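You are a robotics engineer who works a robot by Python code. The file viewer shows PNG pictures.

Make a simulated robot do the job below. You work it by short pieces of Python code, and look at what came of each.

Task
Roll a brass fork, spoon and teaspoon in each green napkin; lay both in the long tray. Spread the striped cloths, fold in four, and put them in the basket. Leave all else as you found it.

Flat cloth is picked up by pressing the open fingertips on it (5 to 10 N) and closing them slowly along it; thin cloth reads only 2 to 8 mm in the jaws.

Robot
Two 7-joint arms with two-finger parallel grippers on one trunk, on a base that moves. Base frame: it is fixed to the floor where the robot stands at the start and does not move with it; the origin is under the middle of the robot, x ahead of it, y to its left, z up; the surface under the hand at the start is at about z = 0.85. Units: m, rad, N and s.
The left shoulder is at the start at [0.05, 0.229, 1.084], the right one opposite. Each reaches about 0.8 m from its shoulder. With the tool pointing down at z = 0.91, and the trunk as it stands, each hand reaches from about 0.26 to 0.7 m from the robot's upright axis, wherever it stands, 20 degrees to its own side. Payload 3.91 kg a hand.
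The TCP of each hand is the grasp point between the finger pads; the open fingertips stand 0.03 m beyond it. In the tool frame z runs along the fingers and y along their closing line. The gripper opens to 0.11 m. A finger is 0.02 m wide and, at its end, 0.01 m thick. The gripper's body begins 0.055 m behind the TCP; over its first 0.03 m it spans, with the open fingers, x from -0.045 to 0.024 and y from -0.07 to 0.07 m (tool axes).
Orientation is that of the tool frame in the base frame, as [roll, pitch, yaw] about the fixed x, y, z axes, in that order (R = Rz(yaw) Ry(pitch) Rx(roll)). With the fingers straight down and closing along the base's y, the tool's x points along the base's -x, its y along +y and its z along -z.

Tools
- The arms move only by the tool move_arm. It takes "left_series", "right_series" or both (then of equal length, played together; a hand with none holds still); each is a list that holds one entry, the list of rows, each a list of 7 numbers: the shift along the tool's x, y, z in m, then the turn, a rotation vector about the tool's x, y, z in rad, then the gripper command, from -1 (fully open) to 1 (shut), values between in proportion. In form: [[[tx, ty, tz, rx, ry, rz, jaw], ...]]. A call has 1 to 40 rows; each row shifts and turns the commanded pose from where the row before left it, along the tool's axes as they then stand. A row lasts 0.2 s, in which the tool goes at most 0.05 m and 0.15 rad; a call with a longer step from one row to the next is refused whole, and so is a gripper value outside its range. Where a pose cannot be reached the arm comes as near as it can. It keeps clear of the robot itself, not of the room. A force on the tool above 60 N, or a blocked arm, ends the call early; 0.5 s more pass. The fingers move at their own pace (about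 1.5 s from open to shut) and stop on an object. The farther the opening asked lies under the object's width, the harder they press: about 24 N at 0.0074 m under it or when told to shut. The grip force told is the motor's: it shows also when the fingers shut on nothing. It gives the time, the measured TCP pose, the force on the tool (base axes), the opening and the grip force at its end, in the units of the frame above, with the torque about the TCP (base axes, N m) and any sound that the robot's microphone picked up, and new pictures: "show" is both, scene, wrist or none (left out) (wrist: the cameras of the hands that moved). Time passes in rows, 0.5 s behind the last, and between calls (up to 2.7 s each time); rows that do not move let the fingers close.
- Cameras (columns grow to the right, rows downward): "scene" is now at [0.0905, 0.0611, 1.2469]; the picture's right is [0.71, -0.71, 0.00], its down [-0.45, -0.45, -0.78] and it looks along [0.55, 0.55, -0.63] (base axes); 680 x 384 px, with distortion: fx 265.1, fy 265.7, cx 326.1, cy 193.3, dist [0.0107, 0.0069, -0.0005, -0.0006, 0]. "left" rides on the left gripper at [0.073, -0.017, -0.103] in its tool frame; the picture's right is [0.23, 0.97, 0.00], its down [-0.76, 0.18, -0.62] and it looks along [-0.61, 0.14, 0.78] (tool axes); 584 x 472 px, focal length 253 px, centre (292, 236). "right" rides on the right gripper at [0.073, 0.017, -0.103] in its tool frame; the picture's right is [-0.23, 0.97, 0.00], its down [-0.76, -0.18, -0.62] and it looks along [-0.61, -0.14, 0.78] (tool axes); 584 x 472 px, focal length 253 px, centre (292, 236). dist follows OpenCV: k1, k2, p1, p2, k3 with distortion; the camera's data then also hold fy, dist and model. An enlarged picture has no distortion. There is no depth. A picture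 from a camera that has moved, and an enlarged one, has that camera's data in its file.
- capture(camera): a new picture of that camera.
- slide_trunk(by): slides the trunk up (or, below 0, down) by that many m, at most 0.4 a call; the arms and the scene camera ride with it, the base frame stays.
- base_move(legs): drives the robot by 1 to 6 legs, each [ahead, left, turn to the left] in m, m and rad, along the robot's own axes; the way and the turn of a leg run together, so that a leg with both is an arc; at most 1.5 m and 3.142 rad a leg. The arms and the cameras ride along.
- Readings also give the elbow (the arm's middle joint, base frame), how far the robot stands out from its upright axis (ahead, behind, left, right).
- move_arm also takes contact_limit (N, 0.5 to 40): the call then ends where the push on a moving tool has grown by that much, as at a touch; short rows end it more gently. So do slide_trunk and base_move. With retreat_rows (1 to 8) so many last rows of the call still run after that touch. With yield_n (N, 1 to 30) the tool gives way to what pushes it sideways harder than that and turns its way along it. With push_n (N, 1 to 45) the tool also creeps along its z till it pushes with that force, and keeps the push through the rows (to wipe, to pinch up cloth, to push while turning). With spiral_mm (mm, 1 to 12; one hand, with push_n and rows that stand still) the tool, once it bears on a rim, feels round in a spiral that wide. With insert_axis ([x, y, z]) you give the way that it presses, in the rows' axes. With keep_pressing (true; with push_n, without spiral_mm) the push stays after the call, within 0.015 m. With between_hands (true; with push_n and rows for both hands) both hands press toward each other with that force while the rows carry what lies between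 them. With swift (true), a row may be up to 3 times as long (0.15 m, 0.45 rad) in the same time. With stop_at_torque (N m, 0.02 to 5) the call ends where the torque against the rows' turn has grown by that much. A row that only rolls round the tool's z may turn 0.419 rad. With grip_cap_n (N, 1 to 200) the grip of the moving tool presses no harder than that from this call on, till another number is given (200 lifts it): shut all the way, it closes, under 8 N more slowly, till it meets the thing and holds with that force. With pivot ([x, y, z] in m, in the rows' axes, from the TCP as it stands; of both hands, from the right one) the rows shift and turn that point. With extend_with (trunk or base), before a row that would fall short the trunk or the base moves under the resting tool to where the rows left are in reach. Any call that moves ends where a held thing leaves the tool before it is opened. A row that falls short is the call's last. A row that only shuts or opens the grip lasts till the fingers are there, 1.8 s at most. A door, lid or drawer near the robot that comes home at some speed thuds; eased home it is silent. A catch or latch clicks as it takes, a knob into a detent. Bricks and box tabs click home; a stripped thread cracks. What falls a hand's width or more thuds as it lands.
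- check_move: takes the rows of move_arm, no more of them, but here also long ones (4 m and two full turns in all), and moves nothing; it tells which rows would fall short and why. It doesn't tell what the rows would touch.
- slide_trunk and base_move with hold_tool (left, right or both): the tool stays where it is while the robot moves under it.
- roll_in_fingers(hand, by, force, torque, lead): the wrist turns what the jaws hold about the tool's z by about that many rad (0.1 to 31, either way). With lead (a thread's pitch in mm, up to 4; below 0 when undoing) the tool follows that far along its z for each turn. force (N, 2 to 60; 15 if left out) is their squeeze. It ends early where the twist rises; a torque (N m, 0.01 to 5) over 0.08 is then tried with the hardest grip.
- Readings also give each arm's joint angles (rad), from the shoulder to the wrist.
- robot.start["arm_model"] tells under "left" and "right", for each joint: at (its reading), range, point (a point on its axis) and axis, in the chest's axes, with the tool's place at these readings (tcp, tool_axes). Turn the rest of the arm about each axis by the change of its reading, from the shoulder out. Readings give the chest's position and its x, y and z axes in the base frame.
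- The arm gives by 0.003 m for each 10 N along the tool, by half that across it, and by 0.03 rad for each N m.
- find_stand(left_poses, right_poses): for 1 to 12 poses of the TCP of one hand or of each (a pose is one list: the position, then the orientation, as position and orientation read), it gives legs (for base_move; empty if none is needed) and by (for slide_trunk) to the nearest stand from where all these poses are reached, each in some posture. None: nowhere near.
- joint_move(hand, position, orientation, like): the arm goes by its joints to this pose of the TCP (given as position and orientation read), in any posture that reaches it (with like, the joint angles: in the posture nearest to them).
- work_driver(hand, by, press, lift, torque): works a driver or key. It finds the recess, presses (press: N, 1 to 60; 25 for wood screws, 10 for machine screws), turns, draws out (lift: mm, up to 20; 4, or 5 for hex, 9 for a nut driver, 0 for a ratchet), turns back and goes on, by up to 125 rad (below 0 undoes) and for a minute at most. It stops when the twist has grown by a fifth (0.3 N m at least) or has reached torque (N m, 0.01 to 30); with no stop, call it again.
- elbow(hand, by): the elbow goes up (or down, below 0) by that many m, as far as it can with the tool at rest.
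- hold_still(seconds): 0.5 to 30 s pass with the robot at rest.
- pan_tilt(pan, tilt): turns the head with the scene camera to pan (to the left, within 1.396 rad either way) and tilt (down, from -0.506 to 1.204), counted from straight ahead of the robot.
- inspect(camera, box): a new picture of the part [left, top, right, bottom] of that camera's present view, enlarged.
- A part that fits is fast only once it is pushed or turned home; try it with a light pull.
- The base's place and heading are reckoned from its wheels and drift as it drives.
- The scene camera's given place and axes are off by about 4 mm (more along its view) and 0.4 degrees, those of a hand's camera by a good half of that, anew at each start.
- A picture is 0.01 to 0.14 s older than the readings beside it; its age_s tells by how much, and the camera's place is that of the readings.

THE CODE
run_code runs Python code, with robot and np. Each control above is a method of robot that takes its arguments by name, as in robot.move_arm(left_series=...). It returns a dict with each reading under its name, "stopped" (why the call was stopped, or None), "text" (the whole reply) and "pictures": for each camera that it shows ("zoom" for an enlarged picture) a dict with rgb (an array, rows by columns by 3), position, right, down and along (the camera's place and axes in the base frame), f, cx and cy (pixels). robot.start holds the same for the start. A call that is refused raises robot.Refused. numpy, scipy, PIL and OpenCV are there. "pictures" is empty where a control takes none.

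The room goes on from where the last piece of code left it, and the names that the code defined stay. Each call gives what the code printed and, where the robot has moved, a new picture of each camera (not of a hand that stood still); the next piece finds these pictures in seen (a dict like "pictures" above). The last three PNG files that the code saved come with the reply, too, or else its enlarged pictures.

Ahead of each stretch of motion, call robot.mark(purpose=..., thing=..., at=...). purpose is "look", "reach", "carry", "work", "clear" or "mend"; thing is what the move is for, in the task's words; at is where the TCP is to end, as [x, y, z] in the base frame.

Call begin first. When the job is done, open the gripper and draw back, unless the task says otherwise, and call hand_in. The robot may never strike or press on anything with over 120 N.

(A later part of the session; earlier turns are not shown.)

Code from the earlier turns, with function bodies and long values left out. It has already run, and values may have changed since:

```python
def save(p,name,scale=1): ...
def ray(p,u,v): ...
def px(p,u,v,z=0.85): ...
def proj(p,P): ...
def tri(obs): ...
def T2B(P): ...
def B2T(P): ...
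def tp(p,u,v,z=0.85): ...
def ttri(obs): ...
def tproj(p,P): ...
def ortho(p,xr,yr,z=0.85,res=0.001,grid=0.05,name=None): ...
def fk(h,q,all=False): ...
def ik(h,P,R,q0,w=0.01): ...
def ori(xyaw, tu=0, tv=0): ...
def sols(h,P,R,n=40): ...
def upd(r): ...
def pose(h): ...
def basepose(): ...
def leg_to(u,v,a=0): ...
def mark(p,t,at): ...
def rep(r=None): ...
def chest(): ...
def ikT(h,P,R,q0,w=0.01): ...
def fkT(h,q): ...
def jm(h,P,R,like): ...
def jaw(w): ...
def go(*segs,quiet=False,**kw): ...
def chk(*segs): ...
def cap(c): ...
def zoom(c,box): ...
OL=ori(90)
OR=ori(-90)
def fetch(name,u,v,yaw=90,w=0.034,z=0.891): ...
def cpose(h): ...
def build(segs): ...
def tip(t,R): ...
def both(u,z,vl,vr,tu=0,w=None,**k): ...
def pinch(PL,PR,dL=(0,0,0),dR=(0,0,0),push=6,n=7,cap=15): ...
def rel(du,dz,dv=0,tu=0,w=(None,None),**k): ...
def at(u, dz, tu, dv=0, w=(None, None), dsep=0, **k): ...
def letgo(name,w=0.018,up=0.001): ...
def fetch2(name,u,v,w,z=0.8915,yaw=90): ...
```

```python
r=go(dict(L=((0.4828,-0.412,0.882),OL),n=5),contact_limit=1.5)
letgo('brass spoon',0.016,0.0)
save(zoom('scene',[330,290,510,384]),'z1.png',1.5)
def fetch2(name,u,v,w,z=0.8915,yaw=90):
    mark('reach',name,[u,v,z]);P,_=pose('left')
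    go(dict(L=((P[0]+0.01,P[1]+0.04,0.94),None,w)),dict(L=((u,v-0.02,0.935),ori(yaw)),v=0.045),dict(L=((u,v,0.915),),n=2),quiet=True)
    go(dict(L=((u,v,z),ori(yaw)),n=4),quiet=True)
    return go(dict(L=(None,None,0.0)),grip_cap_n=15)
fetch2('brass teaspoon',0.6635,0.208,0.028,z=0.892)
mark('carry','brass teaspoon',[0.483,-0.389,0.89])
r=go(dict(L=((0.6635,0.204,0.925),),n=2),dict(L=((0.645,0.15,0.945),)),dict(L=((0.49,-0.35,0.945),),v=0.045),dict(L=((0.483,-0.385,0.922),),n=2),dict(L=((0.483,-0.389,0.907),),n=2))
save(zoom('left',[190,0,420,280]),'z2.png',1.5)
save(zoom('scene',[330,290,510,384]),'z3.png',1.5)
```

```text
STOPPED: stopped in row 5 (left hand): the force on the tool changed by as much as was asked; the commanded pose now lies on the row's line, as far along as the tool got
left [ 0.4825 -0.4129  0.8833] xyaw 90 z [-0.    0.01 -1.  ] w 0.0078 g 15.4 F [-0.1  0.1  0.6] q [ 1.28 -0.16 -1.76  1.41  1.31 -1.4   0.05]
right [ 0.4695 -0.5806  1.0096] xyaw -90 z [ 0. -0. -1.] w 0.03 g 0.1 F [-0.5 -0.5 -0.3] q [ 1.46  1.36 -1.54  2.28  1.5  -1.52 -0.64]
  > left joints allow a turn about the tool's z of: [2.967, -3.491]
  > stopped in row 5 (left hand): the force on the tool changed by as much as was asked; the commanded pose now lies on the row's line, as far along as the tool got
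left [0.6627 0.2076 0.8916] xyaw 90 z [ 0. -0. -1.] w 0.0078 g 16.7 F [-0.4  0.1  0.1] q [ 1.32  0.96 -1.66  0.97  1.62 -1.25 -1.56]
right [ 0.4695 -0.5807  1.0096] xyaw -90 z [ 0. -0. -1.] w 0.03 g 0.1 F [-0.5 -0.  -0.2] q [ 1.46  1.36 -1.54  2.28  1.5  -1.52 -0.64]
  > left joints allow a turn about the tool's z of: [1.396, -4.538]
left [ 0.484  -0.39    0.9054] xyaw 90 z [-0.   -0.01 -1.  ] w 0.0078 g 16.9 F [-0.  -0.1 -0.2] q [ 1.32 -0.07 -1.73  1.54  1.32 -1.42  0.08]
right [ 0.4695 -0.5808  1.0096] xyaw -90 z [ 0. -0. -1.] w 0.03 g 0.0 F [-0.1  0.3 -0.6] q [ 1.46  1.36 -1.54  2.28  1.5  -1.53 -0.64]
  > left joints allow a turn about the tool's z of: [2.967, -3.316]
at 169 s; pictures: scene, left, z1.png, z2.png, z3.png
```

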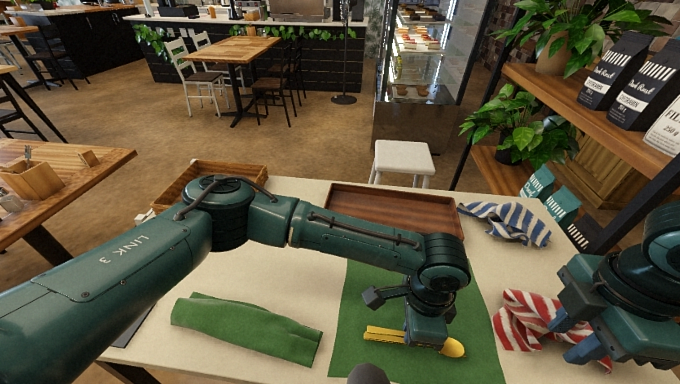

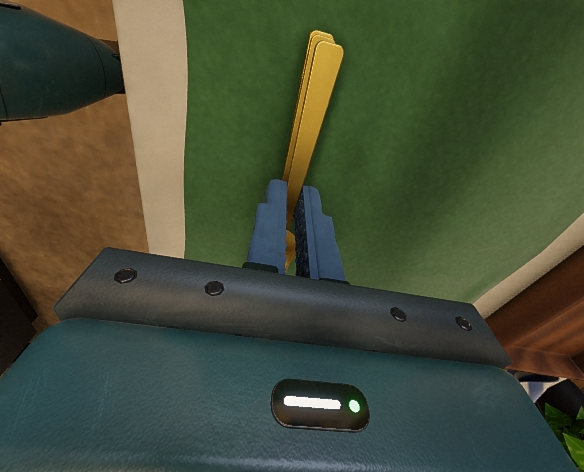

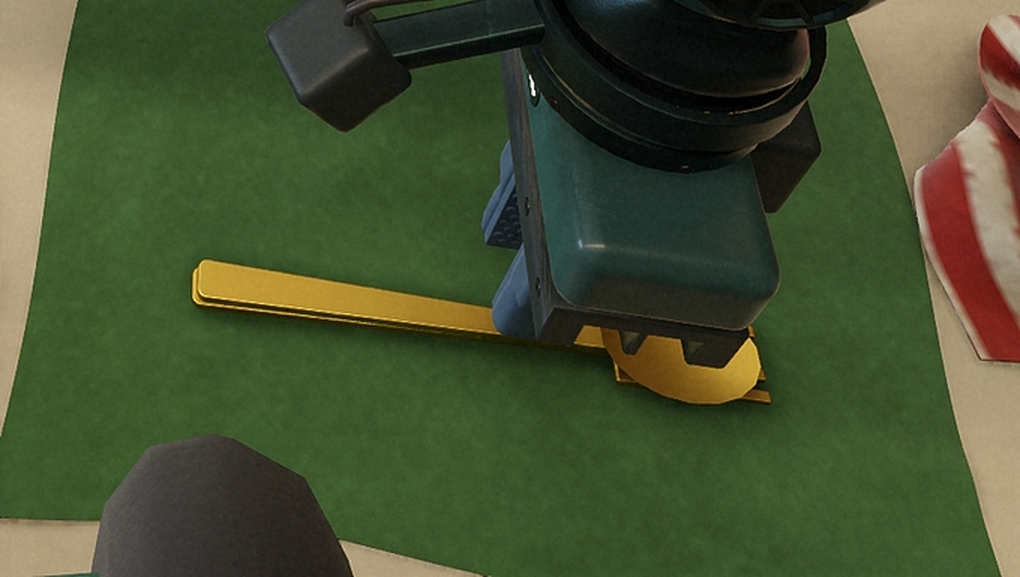

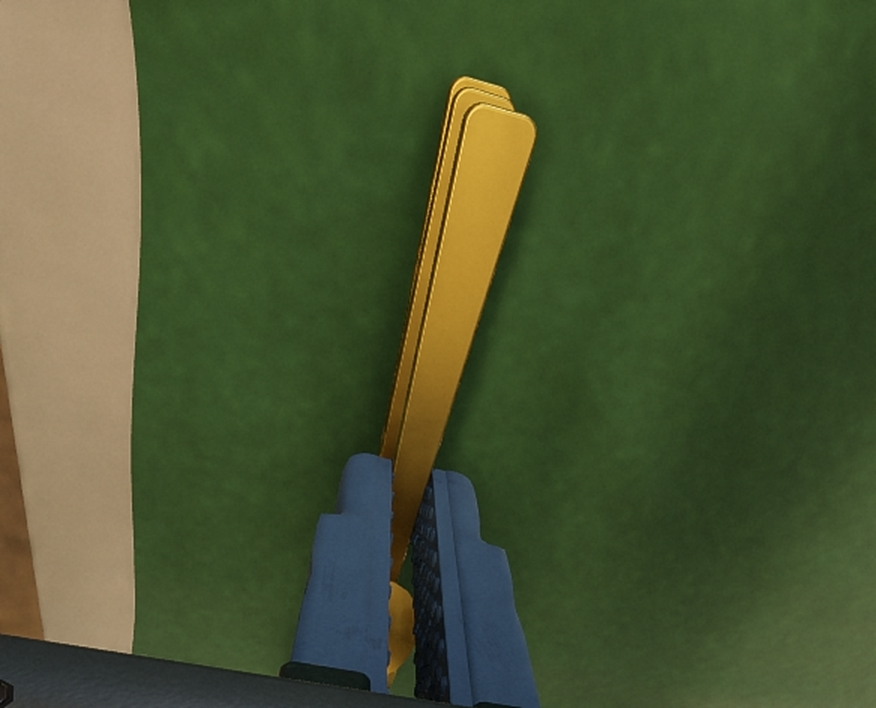

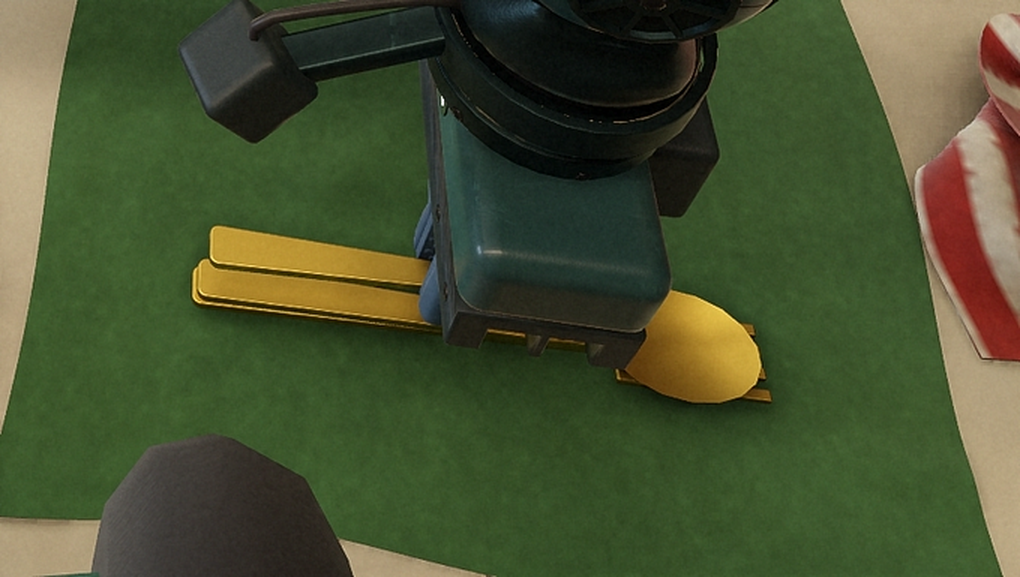

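```python
r=go(dict(L=((0.4826,-0.388,0.886),OL),n=5),contact_limit=1.2)
letgo('brass teaspoon',0.018,0.0)
mark('reach','green napkin, near edge',[0.434,-0.31,0.88])
r=go(dict(L=((0.445,-0.315,0.925),OL,0.031),R=((0.44,-0.495,0.945),OR,0.031),v=0.03),dict(L=((0.434,-0.312,0.90),),R=((0.436,-0.488,0.904),),n=3))
a=ortho(cap('left'),(0.38,0.56),(-0.59,-0.22),z=0.85,res=0.0004,grid=0.02);b=ortho(cap('right'),(0.38,0.56),(-0.59,-0.22),z=0.854,res=0.0004,grid=0.02)
save(np.vstack([a,b]),'z1.png')
save(zoom('scene',[330,290,510,384]),'z3.png',1.5)
```

```text
STOPPED: stopped in row 5 (left hand): the force on the tool changed by as much as was asked; the commanded pose now lies on the row's line, as far along as the tool got
left [ 0.4826 -0.3876  0.8869] xyaw 90 z [-0.  0. -1.] w 0.0078 g 16.6 F [-0.2 -0.   0.2] q [ 1.29 -0.07 -1.76  1.52  1.3  -1.4   0.07]
right [ 0.4694 -0.5807  1.0096] xyaw -90 z [ 0. -0. -1.] w 0.03 g 0.0 F [ 0.2 -0.2 -0.4] q [ 1.46  1.36 -1.54  2.28  1.5  -1.53 -0.64]
  > left joints allow a turn about the tool's z of: [2.967, -3.491]
  > stopped in row 5 (left hand): the force on the tool changed by as much as was asked; the commanded pose now lies on the row's line, as far along as the tool got
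left [ 0.433  -0.3118  0.8994] xyaw 90 z [-0. -0. -1.] w 0.0311 g 0.0 F [0.  0.1 0.2] q [ 1.31  0.16 -1.79  1.93  1.24 -1.43  0.25]
right [ 0.436  -0.4883  0.9037] xyaw -90 z [-0.  0. -1.] w 0.03 g 0.1 F [-0.1 -0.2 -0.1] q [ 1.23  1.05 -1.72  2.32  1.13 -1.37 -0.24]
  > left joints allow a turn about the tool's z of: [3.316, -3.142]
  > right joints allow a turn about the tool's z of: [3.316, -2.793]
at 175 s; pictures: scene, right, left, z1.png, z3.png
```

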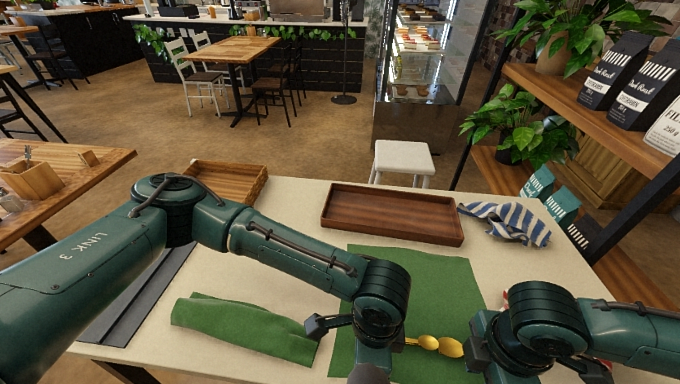

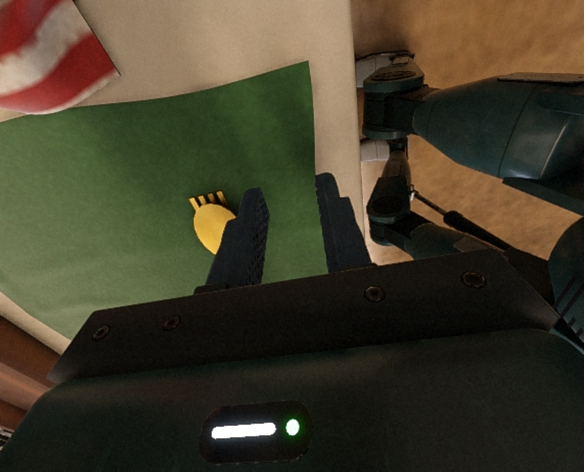

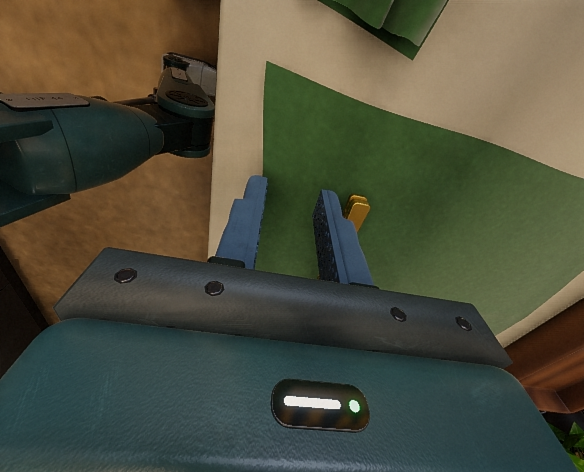

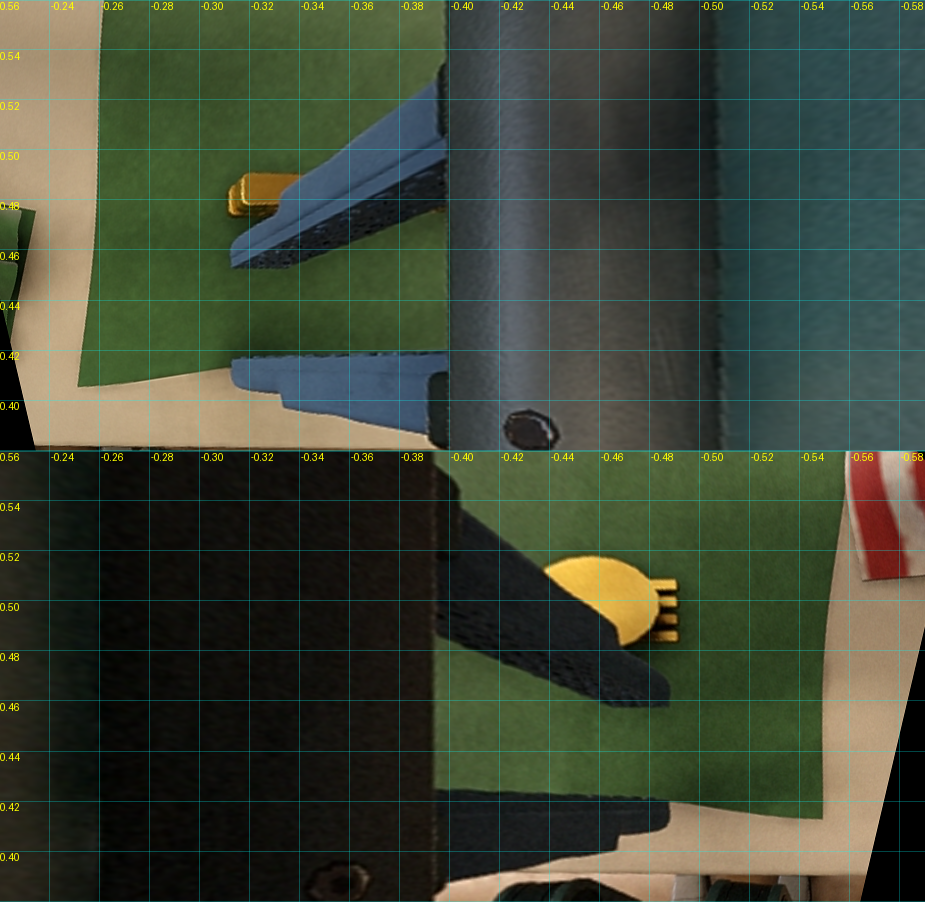

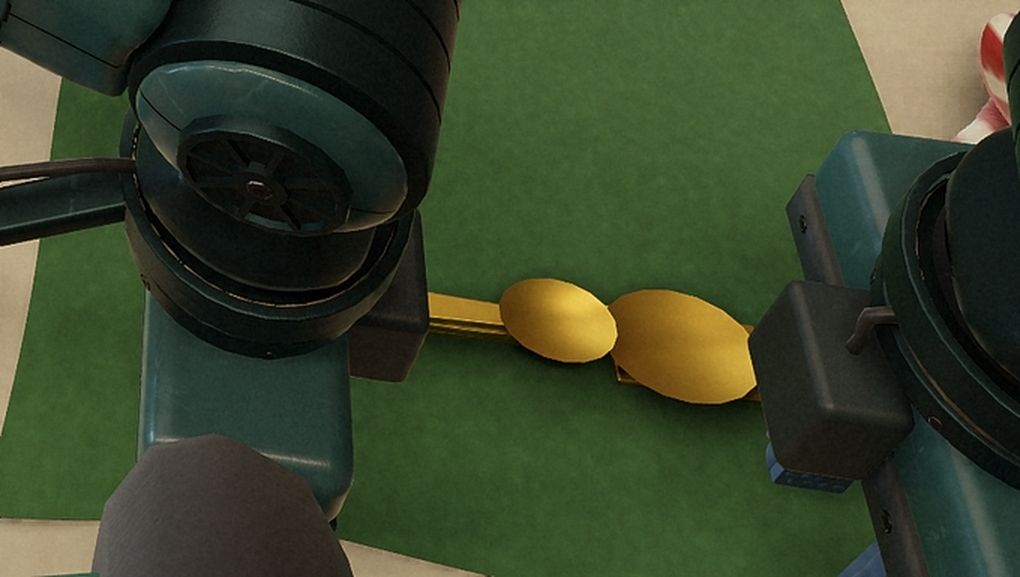

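```python
go(dict(L=((0.4305,-0.296,0.892),OL),R=((0.4365,-0.504,0.896),OR),n=2),quiet=True)
r=pinch((0.4305,-0.296,0.8835),(0.4365,-0.504,0.8875),(0.013,0,0),(0.013,0,0))
mark('work','green napkin, near edge',[0.495,-0.296,0.897])
vl,vr=-0.2965,-0.5035
r=go(both(0.448,0.866,vl,vr,-6,n=2),both(0.462,0.874,vl,vr,-20,n=2),both(0.479,0.872,vl,vr,-35,n=3))
save(zoom('scene',[320,280,520,384]),'z1.png',1.5)
r=go(both(0.483,0.875,vl,vr,-35,w=0.022,n=4))
save(zoom('left',[150,40,450,280]),'z2.png',1.5);save(zoom('scene',[320,280,520,384]),'z3.png',1.5)
```

```text
left [ 0.4436 -0.2967  0.8798] xyaw 90 z [-0.  0. -1.] w 0.0019 g 14.7 F [-1.2 -0.5  5.2] q [ 1.28  0.21 -1.82  1.91  1.2  -1.39  0.19]
right [ 0.4493 -0.5033  0.8831] xyaw -90 z [-0.  0. -1.] w 0.0019 g 14.7 F [-2.1  0.5  6.4] q [ 1.19  1.07 -1.73  2.24  1.11 -1.31 -0.32]
  > left joints allow a turn about the tool's z of: [3.316, -3.316]
  > right joints allow a turn about the tool's z of: [3.491, -2.793]
left [ 0.4962 -0.2958  0.8969] xyaw 90 z [-0.57 -0.   -0.82] w 0.0019 g 14.6 F [-0.5 -1.2 -0.1] q [ 1.21  0.14 -1.61  1.3   1.81 -1.62 -0.41]
right [ 0.5026 -0.5042  0.9006] xyaw -90 z [-0.57 -0.   -0.82] w 0.0019 g 15.1 F [ 0.   1.2 -0.1] q [ 1.25  0.77 -1.64  1.6   1.78 -1.69 -0.74]
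  > left joints allow a turn about the tool's z of: [2.618, -3.491]
  > right joints allow a turn about the tool's z of: [4.014, -2.269]
left [ 0.5006 -0.2963  0.8994] xyaw 90 z [-0.57  0.   -0.82] w 0.0218 g 0.2 F [-0.4  0.6 -0.3] q [ 1.22  0.13 -1.61  1.28  1.81 -1.64 -0.42]
right [ 0.5059 -0.5039  0.9024] xyaw -90 z [-0.57 -0.   -0.82] w 0.0218 g 0.0 F [-0.5 -0.2 -0.4] q [ 1.25  0.76 -1.64  1.58  1.78 -1.7  -0.74]
  > left joints allow a turn about the tool's z of: [2.443, -3.84]
  > right joints allow a turn about the tool's z of: [3.84, -2.269]
at 184 s; pictures: scene, right, left, z1.png, z2.png, z3.png
```

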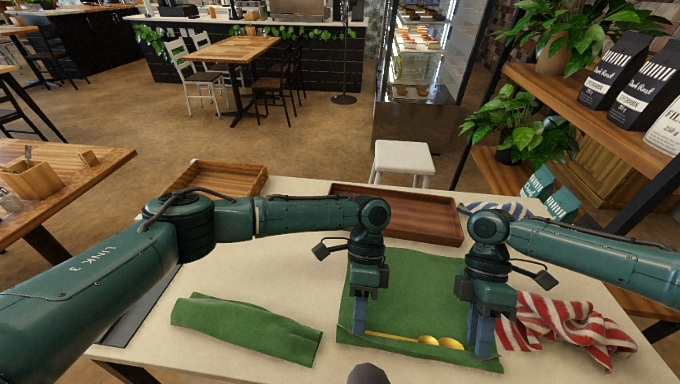

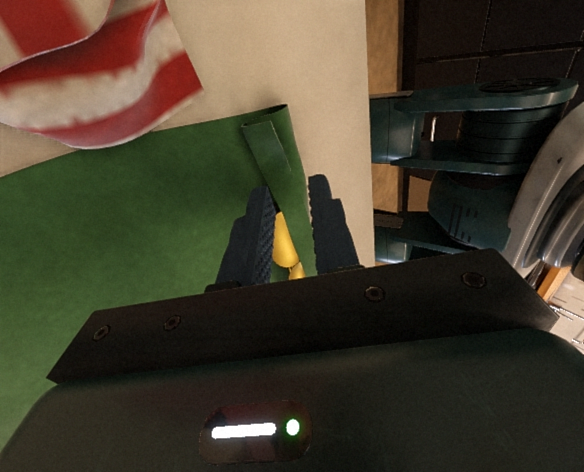

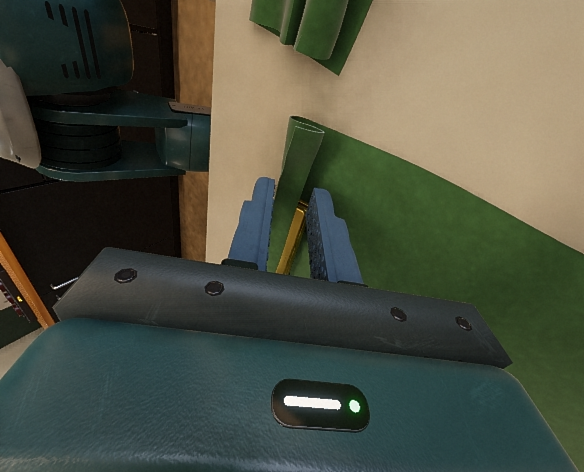

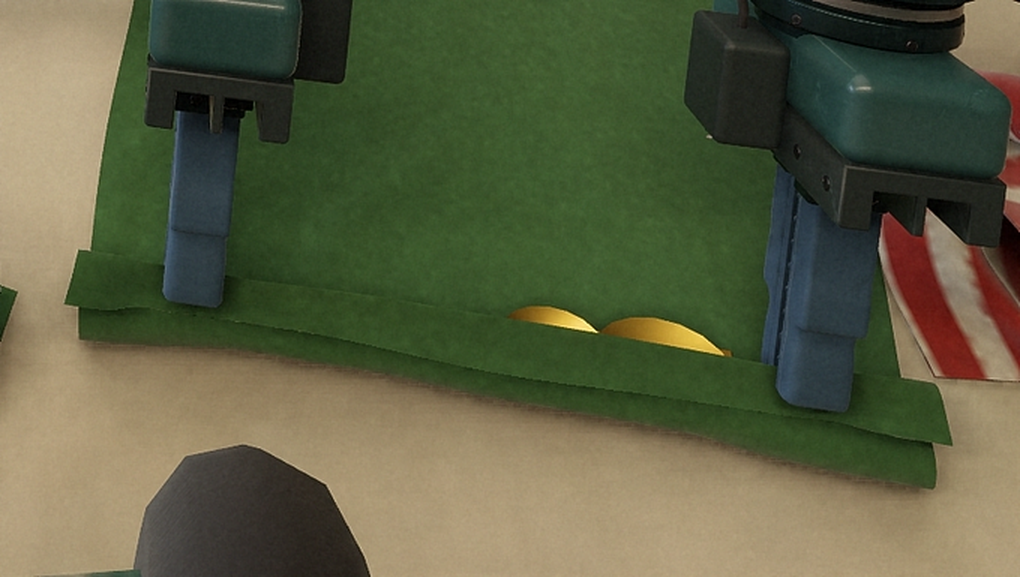

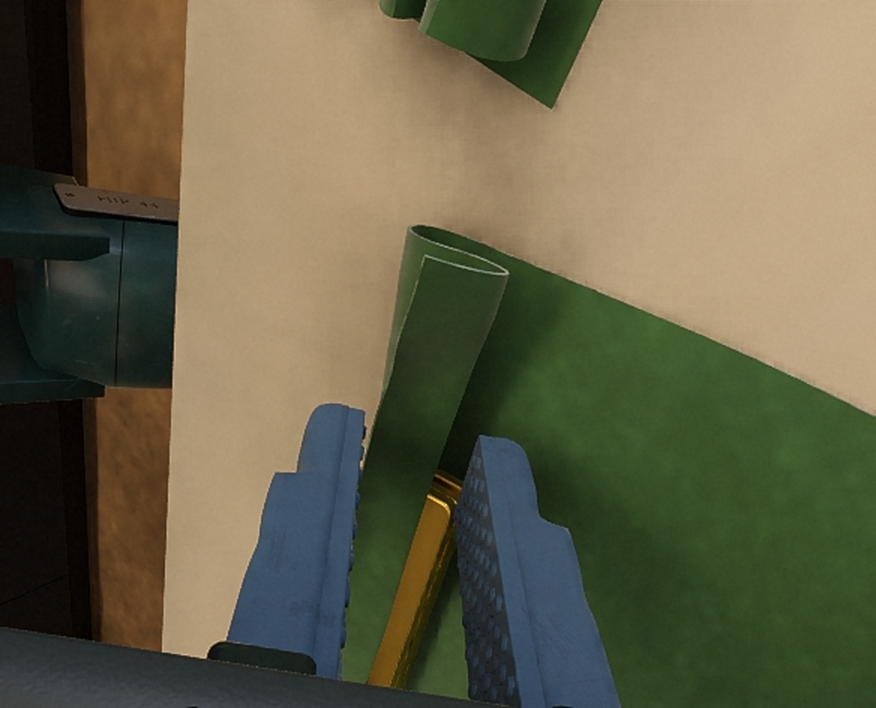

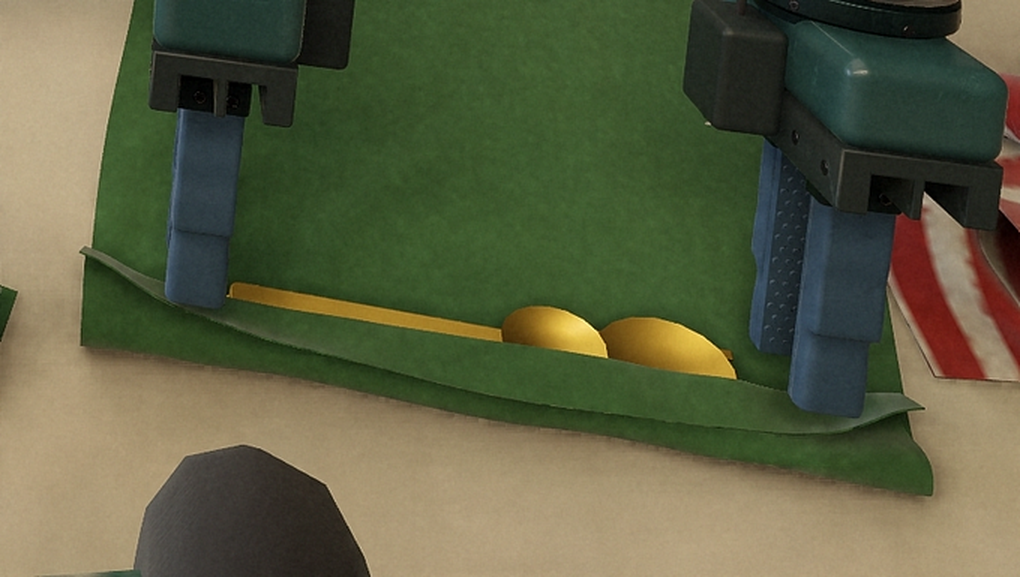

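```python
def pv(p,u,v,vv):
    d=B2T(ray(p,u,v));o=B2T(p['position']);return o+d*(vv-o[1])/d[1]
ZL=zoom('left',[230,90,370,230]);ZR=zoom('right',[210,80,350,220]);save(ZL,'z1.png',1.5);save(ZR,'z2.png',1.5)
Lp=seen['left'];Rp=seen['right']
for n,(a,b) in dict(fold=(291,117),crest=(324,131),hem=(296,127),base=(340,137)).items(): print(n,pv(Lp,a,b,-0.2545))
for n,(a,b) in dict(fold=(287,105),crest=(241,125),hem=(271,121),base=(200,124)).items(): print(n,pv(Rp,a,b,-0.549))
for h in('left','right'):
    P,R=pose(h);print(h,[P+R@[0,s*0.011,0.03] for s in(-1,1)])
```

```text
fold [ 0.4726 -0.2545  0.8769]
crest [ 0.4921 -0.2545  0.8765]
hem [ 0.4836 -0.2545  0.8885]
base [ 0.5004 -0.2545  0.8751]
fold [ 0.4738 -0.549   0.8726]
crest [ 0.5026 -0.549   0.8745]
hem [ 0.4939 -0.549   0.889 ]
base [ 0.511  -0.549   0.8344]
left [array([ 0.4744, -0.2963,  0.881 ]), array([ 0.4925, -0.2963,  0.8685])]
right [array([ 0.4977, -0.504 ,  0.8715]), array([ 0.4797, -0.5039,  0.8842])]
at 184 s; pictures: z1.png, z2.png
```

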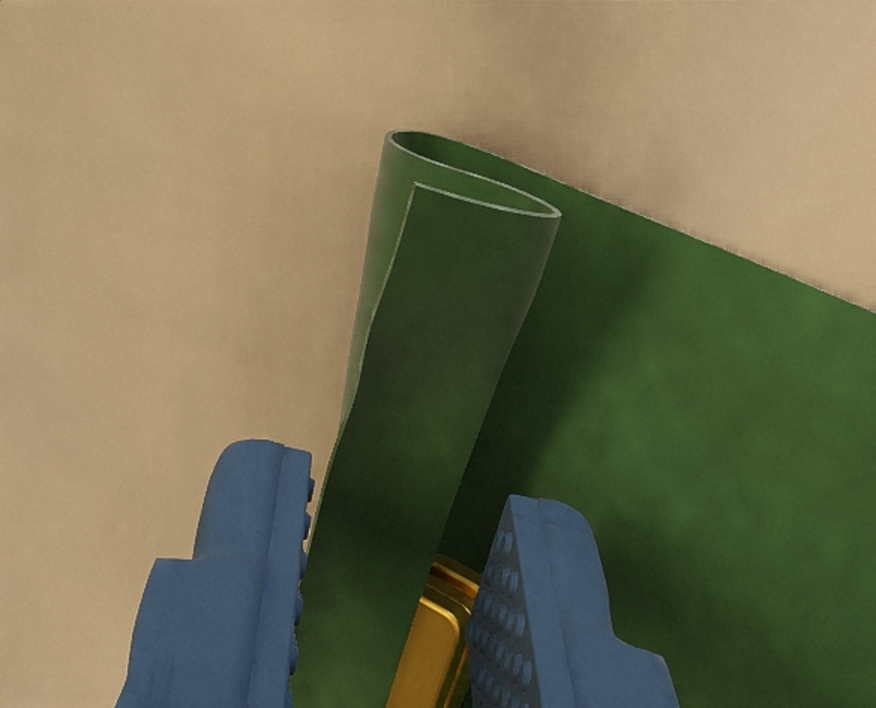

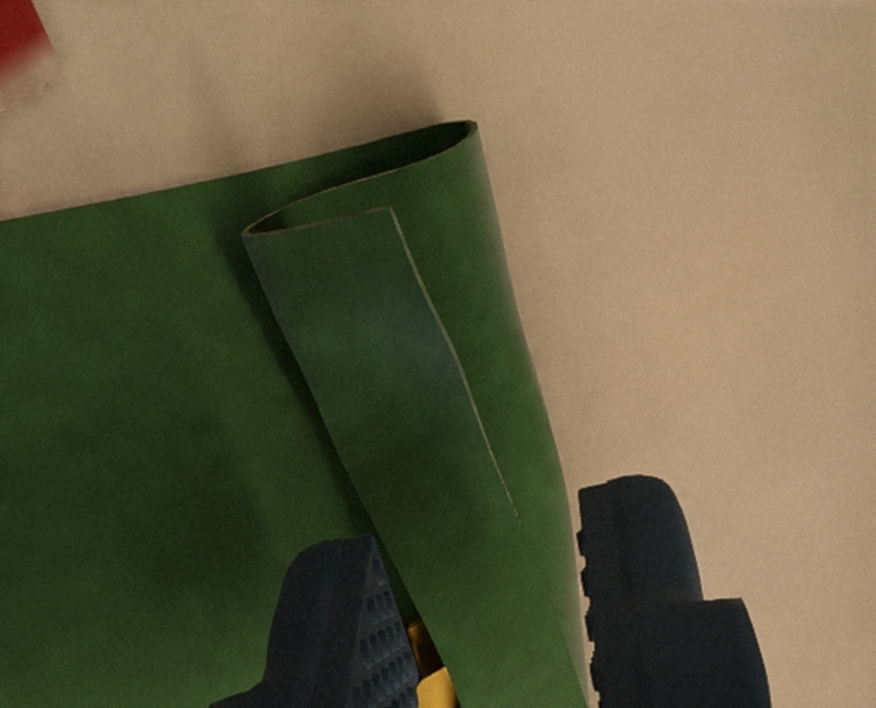

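```python
mark('mend','green napkin, near edge',[0.478,-0.296,0.897])
r=go(both(0.476,0.877,vl,vr,-25,w=0.045,n=3),both(0.472,0.866,vl,vr,-5,w=0.052,n=3))
save(zoom('left',[200,80,400,250]),'z1.png',1.5);save(zoom('right',[180,70,380,240]),'z2.png',1.5);save(zoom('scene',[320,280,520,384]),'z3.png',1.5)
```

```text
left [ 0.4747 -0.2974  0.8961] xyaw 90 z [-0.09  0.   -1.  ] w 0.0522 g 0.1 F [-0.1 -0.1  0.2] q [ 1.32  0.22 -1.75  1.79  1.36 -1.4   0.03]
right [ 0.4807 -0.5032  0.9006] xyaw -90 z [-0.09  0.01 -1.  ] w 0.0518 g 0.1 F [-0.1 -0.1 -0.7] q [ 1.26  1.01 -1.68  2.11  1.32 -1.38 -0.44]
  > left joints allow a turn about the tool's z of: [2.967, -3.316]
  > right joints allow a turn about the tool's z of: [3.491, -2.618]
at 186 s; pictures: scene, right, left, z1.png, z2.png, z3.png
```

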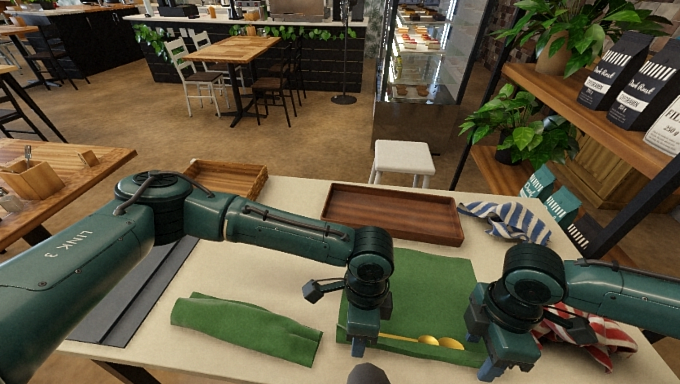

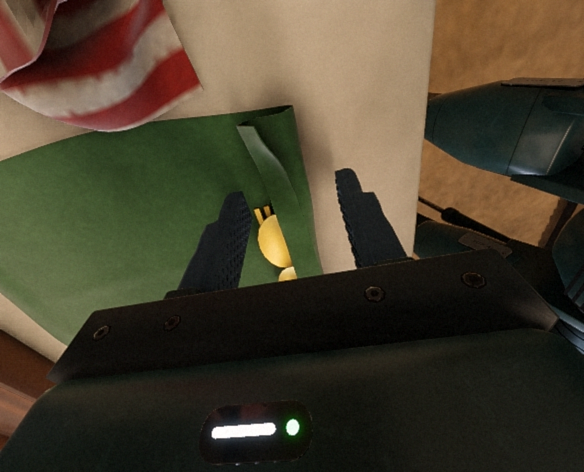

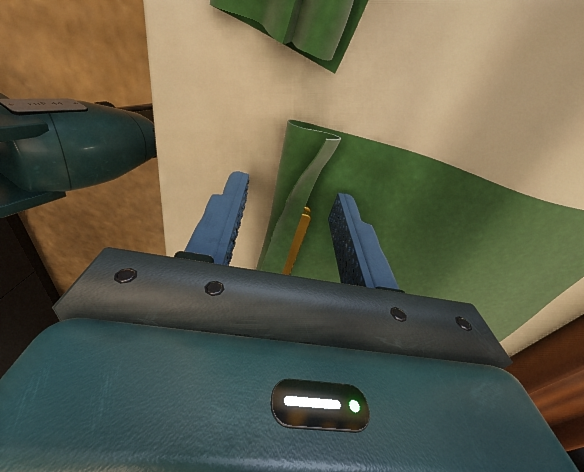

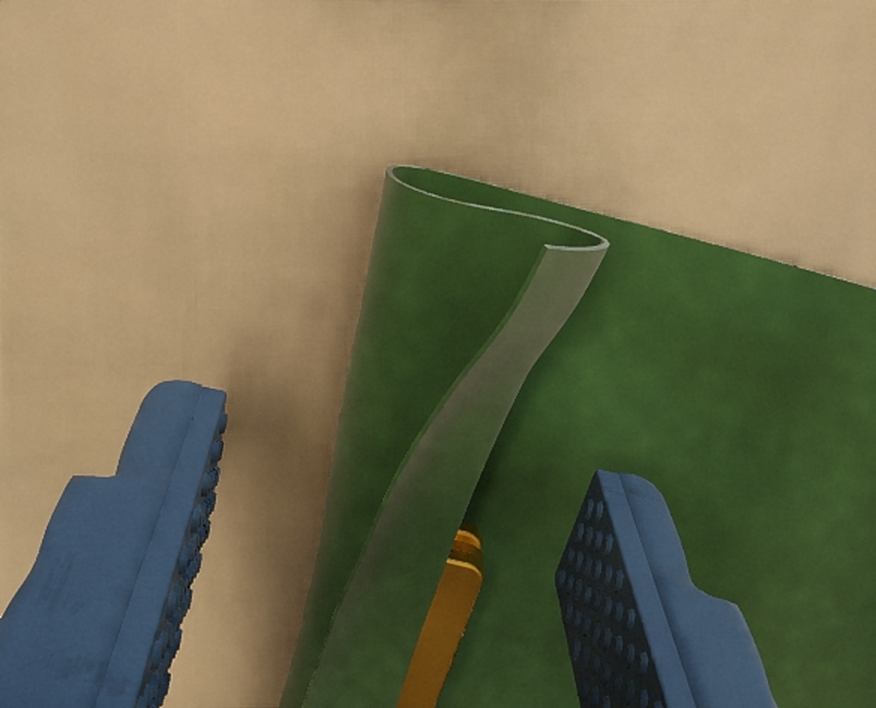

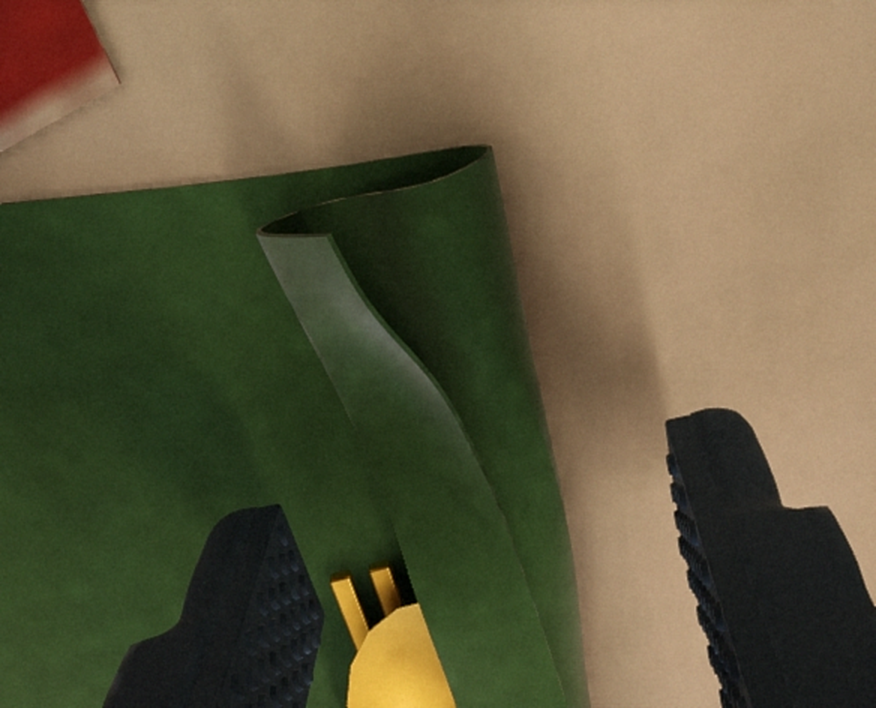

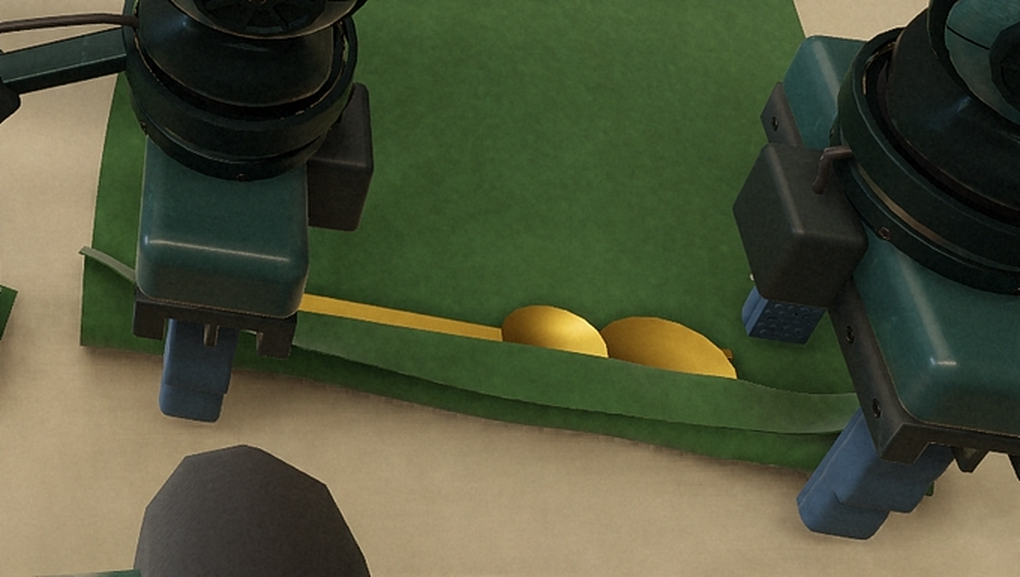

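```python
mark('work','green napkin, near edge',[0.545,-0.285,0.895])
r=go(both(0.478,0.863,-0.283,-0.517,0,n=2),both(0.515,0.864,-0.283,-0.517,0,n=5),both(0.548,0.864,-0.283,-0.517,0,n=4))
save(zoom('left',[180,80,380,250]),'z1.png',1.5);save(zoom('right',[200,70,400,240]),'z2.png',1.5);save(zoom('scene',[320,280,520,384]),'z3.png',1.5)
```

```text
left [ 0.5474 -0.2832  0.8936] xyaw 90 z [ 0.  0. -1.] w 0.0522 g 0.0 F [-0.1 -0.3  0.5] q [ 1.35  0.24 -1.75  1.62  1.33 -1.35 -0.14]
right [ 0.5545 -0.5163  0.8981] xyaw -90 z [-0. -0. -1.] w 0.0518 g 0.0 F [-0.3  0.1 -0.5] q [ 1.27  0.94 -1.64  1.89  1.3  -1.34 -0.59]
  > left joints allow a turn about the tool's z of: [2.793, -3.665]
  > right joints allow a turn about the tool's z of: [3.665, -2.443]
at 189 s; pictures: scene, right, left, z1.png, z2.png, z3.png
```

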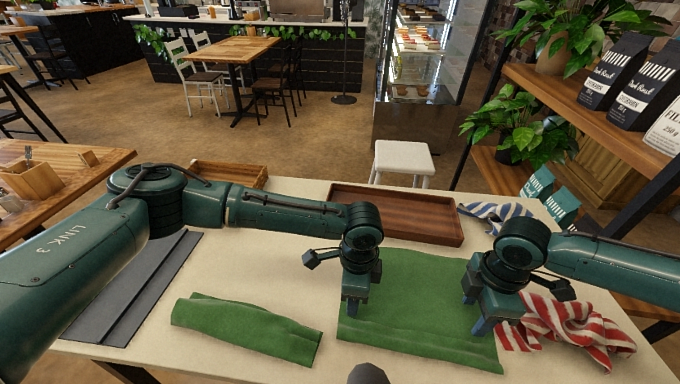

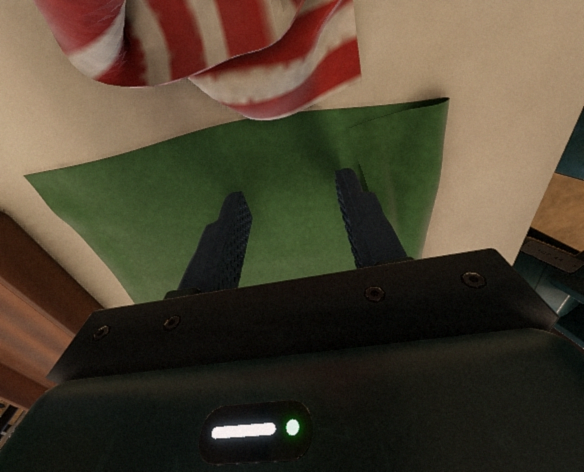

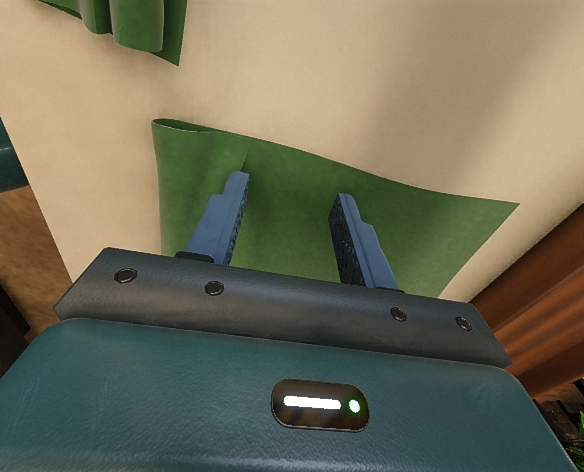

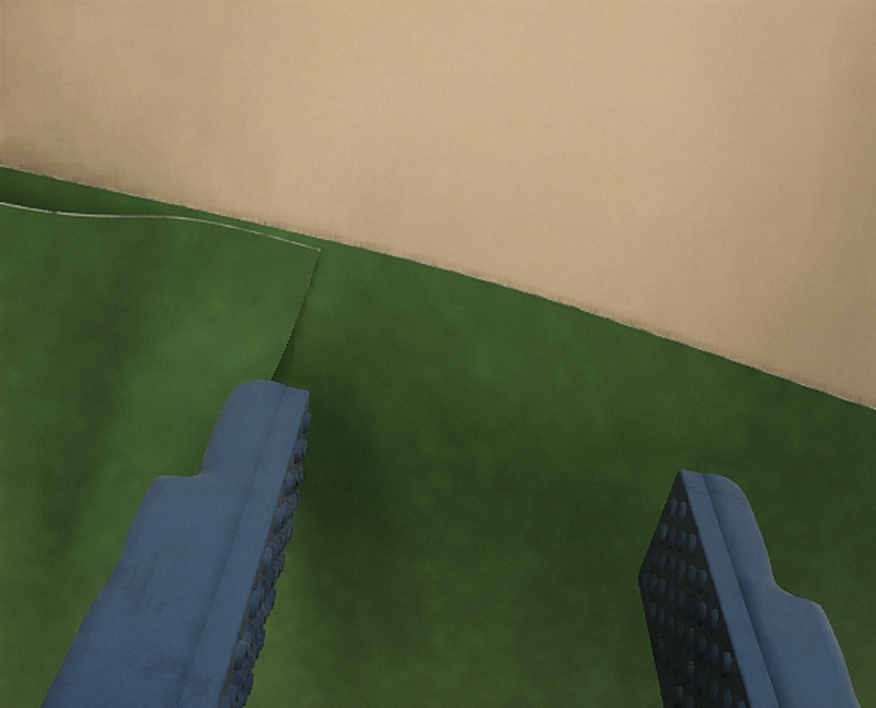

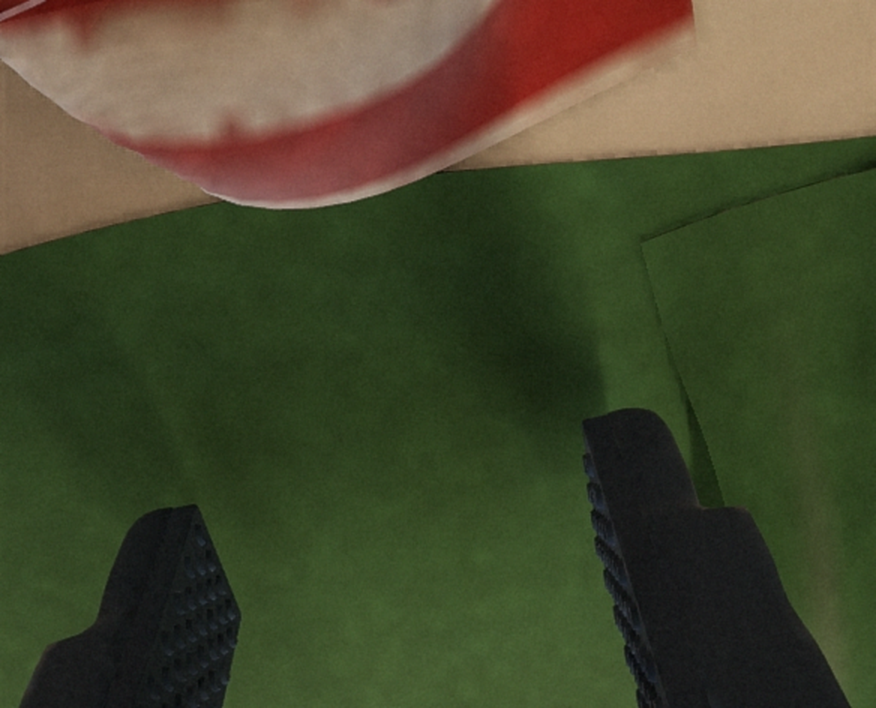

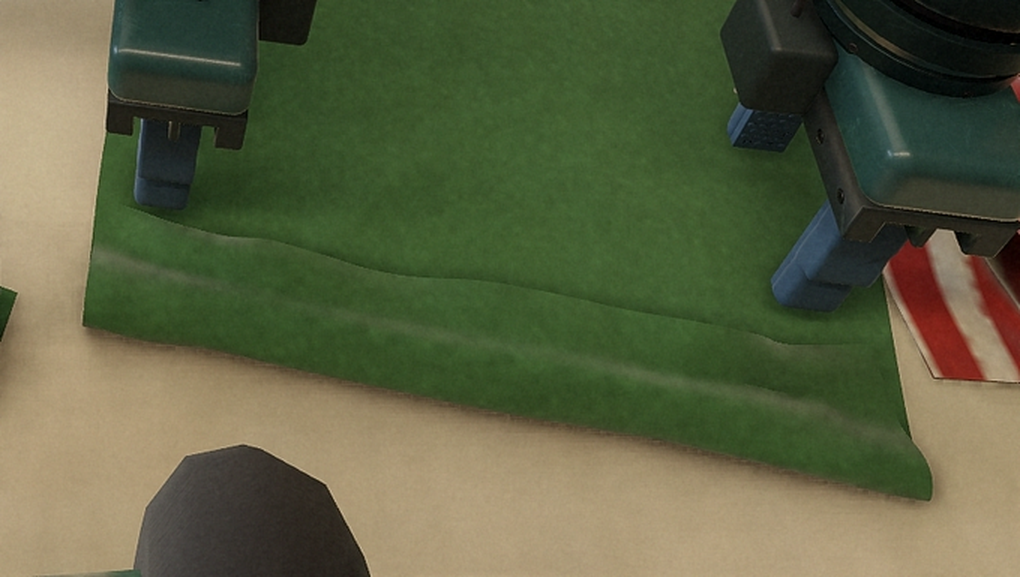

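```python
mark('reach','green napkin, far edge',[0.692,-0.315,0.88])
r=go(both(0.60,0.885,-0.30,-0.50,0,w=0.031,n=2),both(0.675,0.885,-0.315,-0.485,0,n=2),both(0.692,0.87,-0.315,-0.485,0,n=2))
a=ortho(cap('left'),(0.62,0.78),(-0.59,-0.22),z=0.849,res=0.0004,grid=0.02);b=ortho(cap('right'),(0.62,0.78),(-0.59,-0.22),z=0.854,res=0.0004,grid=0.02)
save(np.vstack([a,b]),'z1.png')
ortho(zoom('scene',[320,280,520,384]),(0.43,0.57),(-0.59,-0.22),z=0.857,res=0.0004,grid=0.02,name='z2.png');
```

```text
left [ 0.6922 -0.3143  0.9007] xyaw 90 z [-0.  0. -1.] w 0.0307 g 0.1 F [-0.3 -0.2  0.1] q [ 1.35 -0.1  -1.66  0.74  1.47 -1.37 -0.7 ]
right [ 0.6974 -0.4852  0.9052] xyaw -90 z [ 0.01 -0.   -1.  ] w 0.0307 g 0.0 F [-0.3 -0.4 -0.6] q [ 1.33  0.55 -1.58  1.22  1.42 -1.36 -0.89]
  > left joints allow a turn about the tool's z of: [2.269, -3.665]
  > right joints allow a turn about the tool's z of: [3.84, -2.094]
at 190 s; pictures: scene, right, left, z1.png, z2.png
```

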